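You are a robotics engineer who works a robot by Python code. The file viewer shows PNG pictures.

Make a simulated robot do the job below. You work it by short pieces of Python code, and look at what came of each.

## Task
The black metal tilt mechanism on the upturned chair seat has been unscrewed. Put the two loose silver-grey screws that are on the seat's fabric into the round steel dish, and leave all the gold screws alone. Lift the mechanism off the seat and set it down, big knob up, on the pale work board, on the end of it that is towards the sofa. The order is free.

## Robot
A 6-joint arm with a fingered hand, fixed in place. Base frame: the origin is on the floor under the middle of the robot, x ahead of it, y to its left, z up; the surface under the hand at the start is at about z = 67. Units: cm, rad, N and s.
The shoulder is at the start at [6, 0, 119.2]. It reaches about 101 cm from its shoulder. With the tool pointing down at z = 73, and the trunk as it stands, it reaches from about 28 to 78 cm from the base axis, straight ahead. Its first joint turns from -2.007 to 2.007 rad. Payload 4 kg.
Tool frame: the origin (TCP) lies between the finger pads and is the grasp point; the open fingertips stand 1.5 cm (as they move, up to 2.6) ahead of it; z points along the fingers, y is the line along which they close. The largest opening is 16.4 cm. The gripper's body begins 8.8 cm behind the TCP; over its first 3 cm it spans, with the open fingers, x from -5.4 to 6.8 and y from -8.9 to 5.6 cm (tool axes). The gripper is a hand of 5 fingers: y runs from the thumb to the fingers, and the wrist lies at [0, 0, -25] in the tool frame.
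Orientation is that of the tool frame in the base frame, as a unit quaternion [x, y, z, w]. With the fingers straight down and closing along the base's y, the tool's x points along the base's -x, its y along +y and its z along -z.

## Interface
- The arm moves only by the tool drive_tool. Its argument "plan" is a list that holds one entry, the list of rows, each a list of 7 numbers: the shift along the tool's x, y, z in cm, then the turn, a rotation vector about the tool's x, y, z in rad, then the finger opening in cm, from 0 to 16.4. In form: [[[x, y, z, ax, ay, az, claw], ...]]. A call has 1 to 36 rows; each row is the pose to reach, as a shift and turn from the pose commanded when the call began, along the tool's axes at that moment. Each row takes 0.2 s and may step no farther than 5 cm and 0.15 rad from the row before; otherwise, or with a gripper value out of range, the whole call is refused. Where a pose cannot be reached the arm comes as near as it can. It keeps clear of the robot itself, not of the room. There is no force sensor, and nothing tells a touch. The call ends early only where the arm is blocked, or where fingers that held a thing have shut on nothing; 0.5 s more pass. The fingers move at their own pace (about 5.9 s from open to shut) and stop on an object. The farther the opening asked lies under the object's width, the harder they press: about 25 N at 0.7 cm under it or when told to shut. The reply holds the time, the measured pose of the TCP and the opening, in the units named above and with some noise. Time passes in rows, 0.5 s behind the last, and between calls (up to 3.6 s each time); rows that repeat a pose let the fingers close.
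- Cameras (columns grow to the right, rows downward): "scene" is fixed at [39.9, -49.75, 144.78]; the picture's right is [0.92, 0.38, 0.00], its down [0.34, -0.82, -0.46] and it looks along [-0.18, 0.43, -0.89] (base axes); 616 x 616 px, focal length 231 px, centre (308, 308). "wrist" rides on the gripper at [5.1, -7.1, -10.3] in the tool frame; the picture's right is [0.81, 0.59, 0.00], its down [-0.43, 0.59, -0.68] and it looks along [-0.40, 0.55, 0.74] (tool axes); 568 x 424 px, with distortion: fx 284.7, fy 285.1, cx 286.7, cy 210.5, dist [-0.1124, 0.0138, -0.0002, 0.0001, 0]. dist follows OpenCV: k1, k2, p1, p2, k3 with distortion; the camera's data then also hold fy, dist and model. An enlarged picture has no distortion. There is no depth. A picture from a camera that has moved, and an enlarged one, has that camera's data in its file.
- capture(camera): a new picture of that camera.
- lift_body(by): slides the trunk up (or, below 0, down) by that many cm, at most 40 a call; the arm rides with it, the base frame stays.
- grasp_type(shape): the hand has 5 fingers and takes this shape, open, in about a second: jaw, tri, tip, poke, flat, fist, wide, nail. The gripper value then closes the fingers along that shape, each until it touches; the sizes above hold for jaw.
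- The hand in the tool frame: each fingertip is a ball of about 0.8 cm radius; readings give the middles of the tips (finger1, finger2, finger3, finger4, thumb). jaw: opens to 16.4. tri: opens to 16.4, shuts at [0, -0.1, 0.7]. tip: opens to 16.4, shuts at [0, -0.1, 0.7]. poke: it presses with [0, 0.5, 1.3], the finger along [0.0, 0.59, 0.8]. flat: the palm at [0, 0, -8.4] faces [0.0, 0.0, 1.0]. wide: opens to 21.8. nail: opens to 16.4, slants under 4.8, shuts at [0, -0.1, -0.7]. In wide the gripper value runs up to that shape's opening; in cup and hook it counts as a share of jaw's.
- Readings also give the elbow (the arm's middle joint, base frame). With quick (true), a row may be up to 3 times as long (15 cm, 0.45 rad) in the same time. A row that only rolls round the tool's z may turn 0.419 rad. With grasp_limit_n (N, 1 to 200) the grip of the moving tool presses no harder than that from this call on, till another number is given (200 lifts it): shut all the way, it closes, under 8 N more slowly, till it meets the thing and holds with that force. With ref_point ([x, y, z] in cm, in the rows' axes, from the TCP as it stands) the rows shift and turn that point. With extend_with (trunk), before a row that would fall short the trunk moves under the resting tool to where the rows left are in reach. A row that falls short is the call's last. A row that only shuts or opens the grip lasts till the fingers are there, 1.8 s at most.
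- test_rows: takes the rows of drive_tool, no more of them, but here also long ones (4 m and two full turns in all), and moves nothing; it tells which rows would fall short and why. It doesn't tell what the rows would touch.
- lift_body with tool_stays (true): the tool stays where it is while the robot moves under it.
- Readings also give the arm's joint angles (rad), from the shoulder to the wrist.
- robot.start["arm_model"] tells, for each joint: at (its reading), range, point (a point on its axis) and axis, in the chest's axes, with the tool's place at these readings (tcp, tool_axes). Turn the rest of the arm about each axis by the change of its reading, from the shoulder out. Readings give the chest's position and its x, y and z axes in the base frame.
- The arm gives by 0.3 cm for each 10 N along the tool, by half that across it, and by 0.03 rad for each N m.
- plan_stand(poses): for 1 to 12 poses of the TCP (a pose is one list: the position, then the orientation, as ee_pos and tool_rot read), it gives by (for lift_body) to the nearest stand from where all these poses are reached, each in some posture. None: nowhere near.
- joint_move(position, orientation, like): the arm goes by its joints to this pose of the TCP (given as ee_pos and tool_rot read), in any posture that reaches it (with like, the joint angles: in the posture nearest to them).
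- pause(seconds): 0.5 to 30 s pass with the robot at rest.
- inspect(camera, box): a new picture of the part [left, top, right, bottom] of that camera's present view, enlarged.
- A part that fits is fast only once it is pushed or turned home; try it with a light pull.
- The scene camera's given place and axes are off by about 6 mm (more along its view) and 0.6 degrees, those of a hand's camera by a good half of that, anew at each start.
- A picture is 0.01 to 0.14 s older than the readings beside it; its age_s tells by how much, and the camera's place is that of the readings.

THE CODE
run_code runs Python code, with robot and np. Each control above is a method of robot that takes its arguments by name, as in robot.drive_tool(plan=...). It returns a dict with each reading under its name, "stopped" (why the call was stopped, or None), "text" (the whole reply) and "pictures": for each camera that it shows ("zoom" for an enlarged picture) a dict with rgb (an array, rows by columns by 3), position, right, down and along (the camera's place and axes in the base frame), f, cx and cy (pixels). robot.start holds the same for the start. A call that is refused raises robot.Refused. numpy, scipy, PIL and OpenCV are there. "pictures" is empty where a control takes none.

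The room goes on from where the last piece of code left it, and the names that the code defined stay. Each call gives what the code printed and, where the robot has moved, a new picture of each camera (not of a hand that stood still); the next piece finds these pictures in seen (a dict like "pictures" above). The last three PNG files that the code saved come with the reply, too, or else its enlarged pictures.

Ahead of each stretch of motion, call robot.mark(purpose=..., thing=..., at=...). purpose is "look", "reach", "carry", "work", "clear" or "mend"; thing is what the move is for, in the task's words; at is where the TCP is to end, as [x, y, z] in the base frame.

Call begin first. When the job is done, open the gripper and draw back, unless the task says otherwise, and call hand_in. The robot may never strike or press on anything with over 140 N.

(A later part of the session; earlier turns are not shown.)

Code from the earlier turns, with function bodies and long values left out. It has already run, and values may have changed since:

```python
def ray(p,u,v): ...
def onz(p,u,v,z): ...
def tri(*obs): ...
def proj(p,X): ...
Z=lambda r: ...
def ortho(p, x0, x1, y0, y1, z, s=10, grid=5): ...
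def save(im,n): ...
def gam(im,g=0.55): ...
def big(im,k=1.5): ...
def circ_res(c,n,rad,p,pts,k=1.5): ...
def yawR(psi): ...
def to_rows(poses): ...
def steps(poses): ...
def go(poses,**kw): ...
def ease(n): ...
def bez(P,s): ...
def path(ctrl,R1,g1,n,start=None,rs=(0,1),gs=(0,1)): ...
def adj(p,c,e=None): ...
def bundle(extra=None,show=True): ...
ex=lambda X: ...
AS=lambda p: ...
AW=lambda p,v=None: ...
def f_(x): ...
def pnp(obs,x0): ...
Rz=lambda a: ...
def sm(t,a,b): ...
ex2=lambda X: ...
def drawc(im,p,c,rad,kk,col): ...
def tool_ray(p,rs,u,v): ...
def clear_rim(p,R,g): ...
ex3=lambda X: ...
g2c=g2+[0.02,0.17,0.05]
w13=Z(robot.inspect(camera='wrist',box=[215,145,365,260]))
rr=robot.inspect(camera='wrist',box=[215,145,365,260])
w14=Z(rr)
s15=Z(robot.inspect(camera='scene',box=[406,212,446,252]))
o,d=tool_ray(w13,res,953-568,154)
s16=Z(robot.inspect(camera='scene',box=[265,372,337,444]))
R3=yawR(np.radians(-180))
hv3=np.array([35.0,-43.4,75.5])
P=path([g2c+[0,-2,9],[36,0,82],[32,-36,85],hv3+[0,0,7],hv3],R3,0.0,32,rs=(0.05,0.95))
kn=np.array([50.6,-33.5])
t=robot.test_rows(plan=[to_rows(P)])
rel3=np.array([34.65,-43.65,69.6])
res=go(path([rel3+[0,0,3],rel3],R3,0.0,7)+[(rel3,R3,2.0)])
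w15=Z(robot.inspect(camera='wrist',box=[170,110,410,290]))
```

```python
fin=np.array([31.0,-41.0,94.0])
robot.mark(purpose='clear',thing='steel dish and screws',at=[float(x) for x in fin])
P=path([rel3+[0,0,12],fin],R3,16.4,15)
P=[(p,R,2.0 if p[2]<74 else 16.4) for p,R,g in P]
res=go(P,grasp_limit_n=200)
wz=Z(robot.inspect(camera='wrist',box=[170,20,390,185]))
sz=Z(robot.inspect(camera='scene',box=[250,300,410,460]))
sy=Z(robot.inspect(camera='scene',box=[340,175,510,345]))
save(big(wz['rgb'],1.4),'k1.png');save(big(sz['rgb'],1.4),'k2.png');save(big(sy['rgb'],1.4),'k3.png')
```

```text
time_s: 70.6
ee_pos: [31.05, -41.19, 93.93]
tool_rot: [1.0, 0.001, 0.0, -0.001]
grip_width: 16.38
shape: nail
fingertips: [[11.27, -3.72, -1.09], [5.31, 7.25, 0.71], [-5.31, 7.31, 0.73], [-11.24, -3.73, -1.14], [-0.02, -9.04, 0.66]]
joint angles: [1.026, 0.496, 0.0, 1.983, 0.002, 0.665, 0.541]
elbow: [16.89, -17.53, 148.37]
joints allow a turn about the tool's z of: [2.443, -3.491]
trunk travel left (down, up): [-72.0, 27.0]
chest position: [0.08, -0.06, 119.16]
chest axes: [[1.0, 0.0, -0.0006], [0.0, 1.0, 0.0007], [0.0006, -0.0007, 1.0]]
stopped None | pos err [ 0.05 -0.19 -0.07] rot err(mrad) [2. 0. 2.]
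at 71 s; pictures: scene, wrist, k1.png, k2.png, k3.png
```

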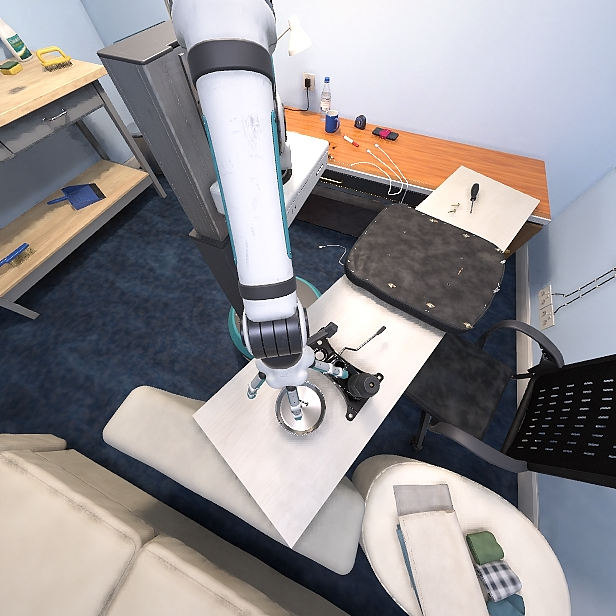

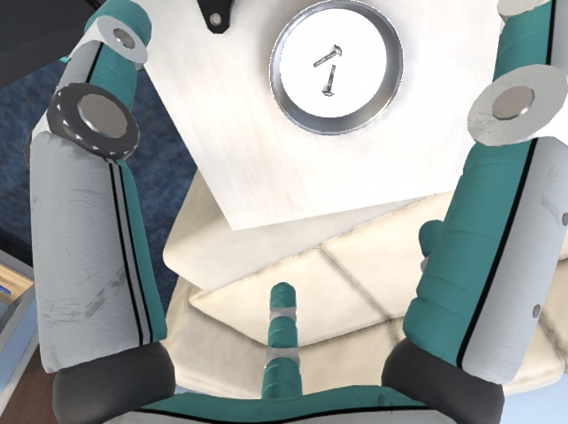

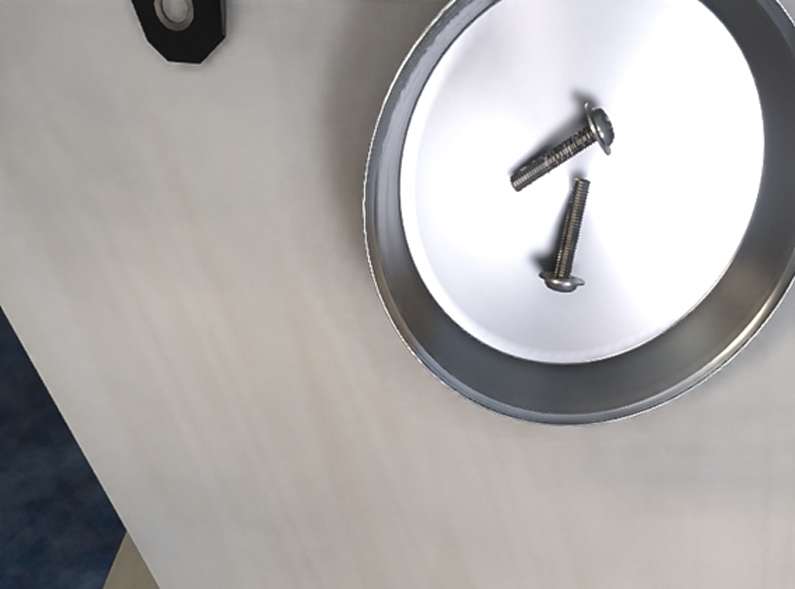

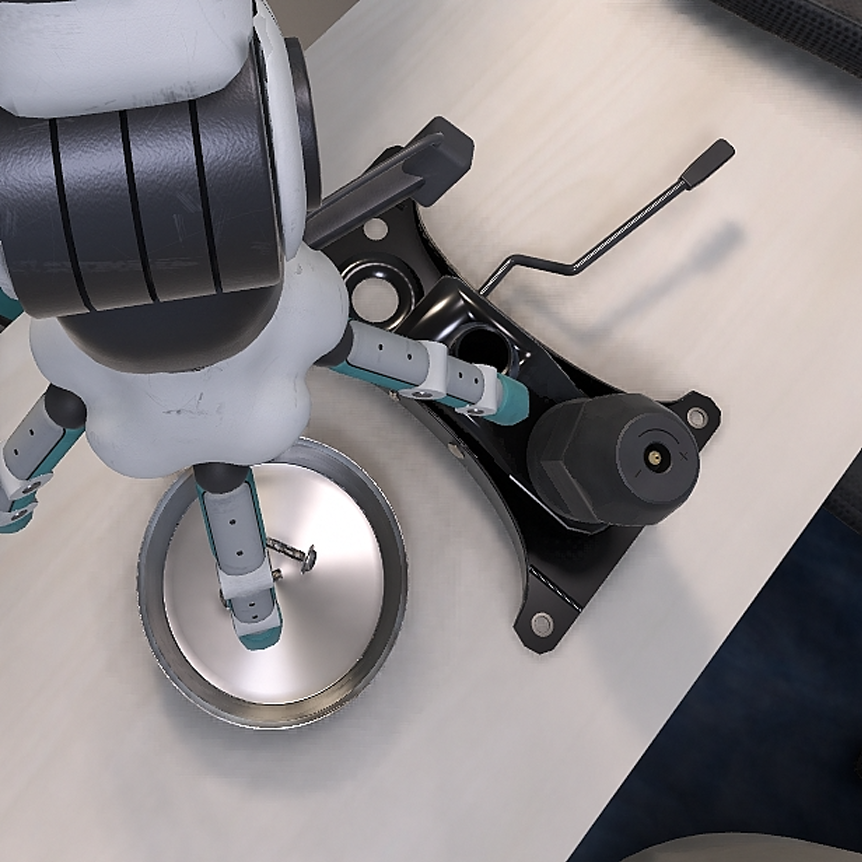

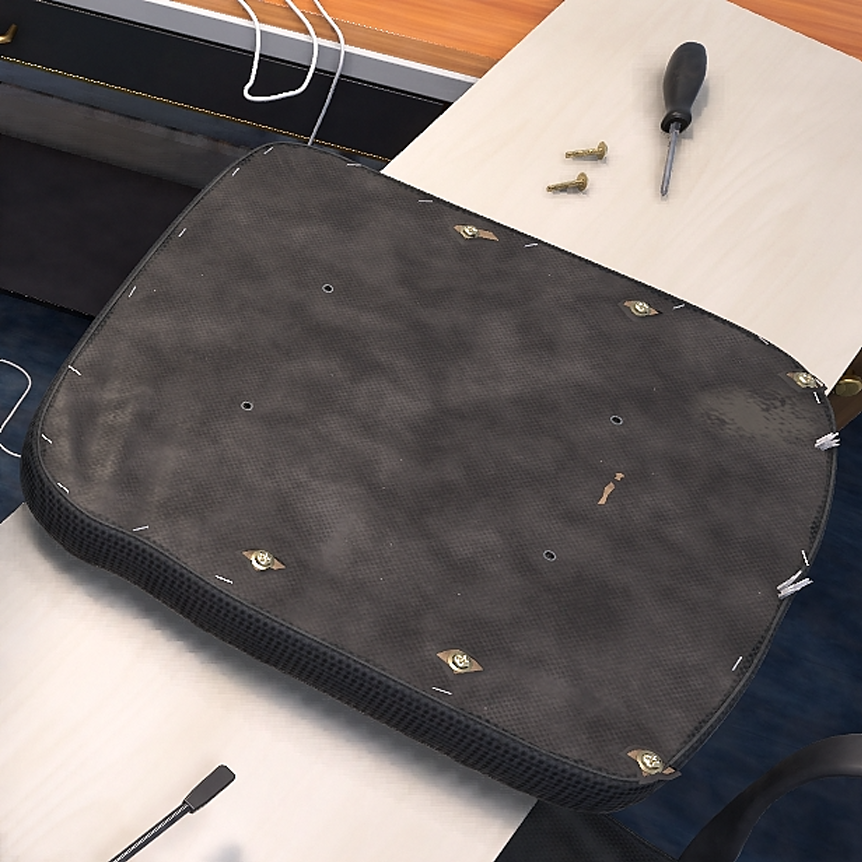

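Request:
hand_in()

```text
Handed in.
```

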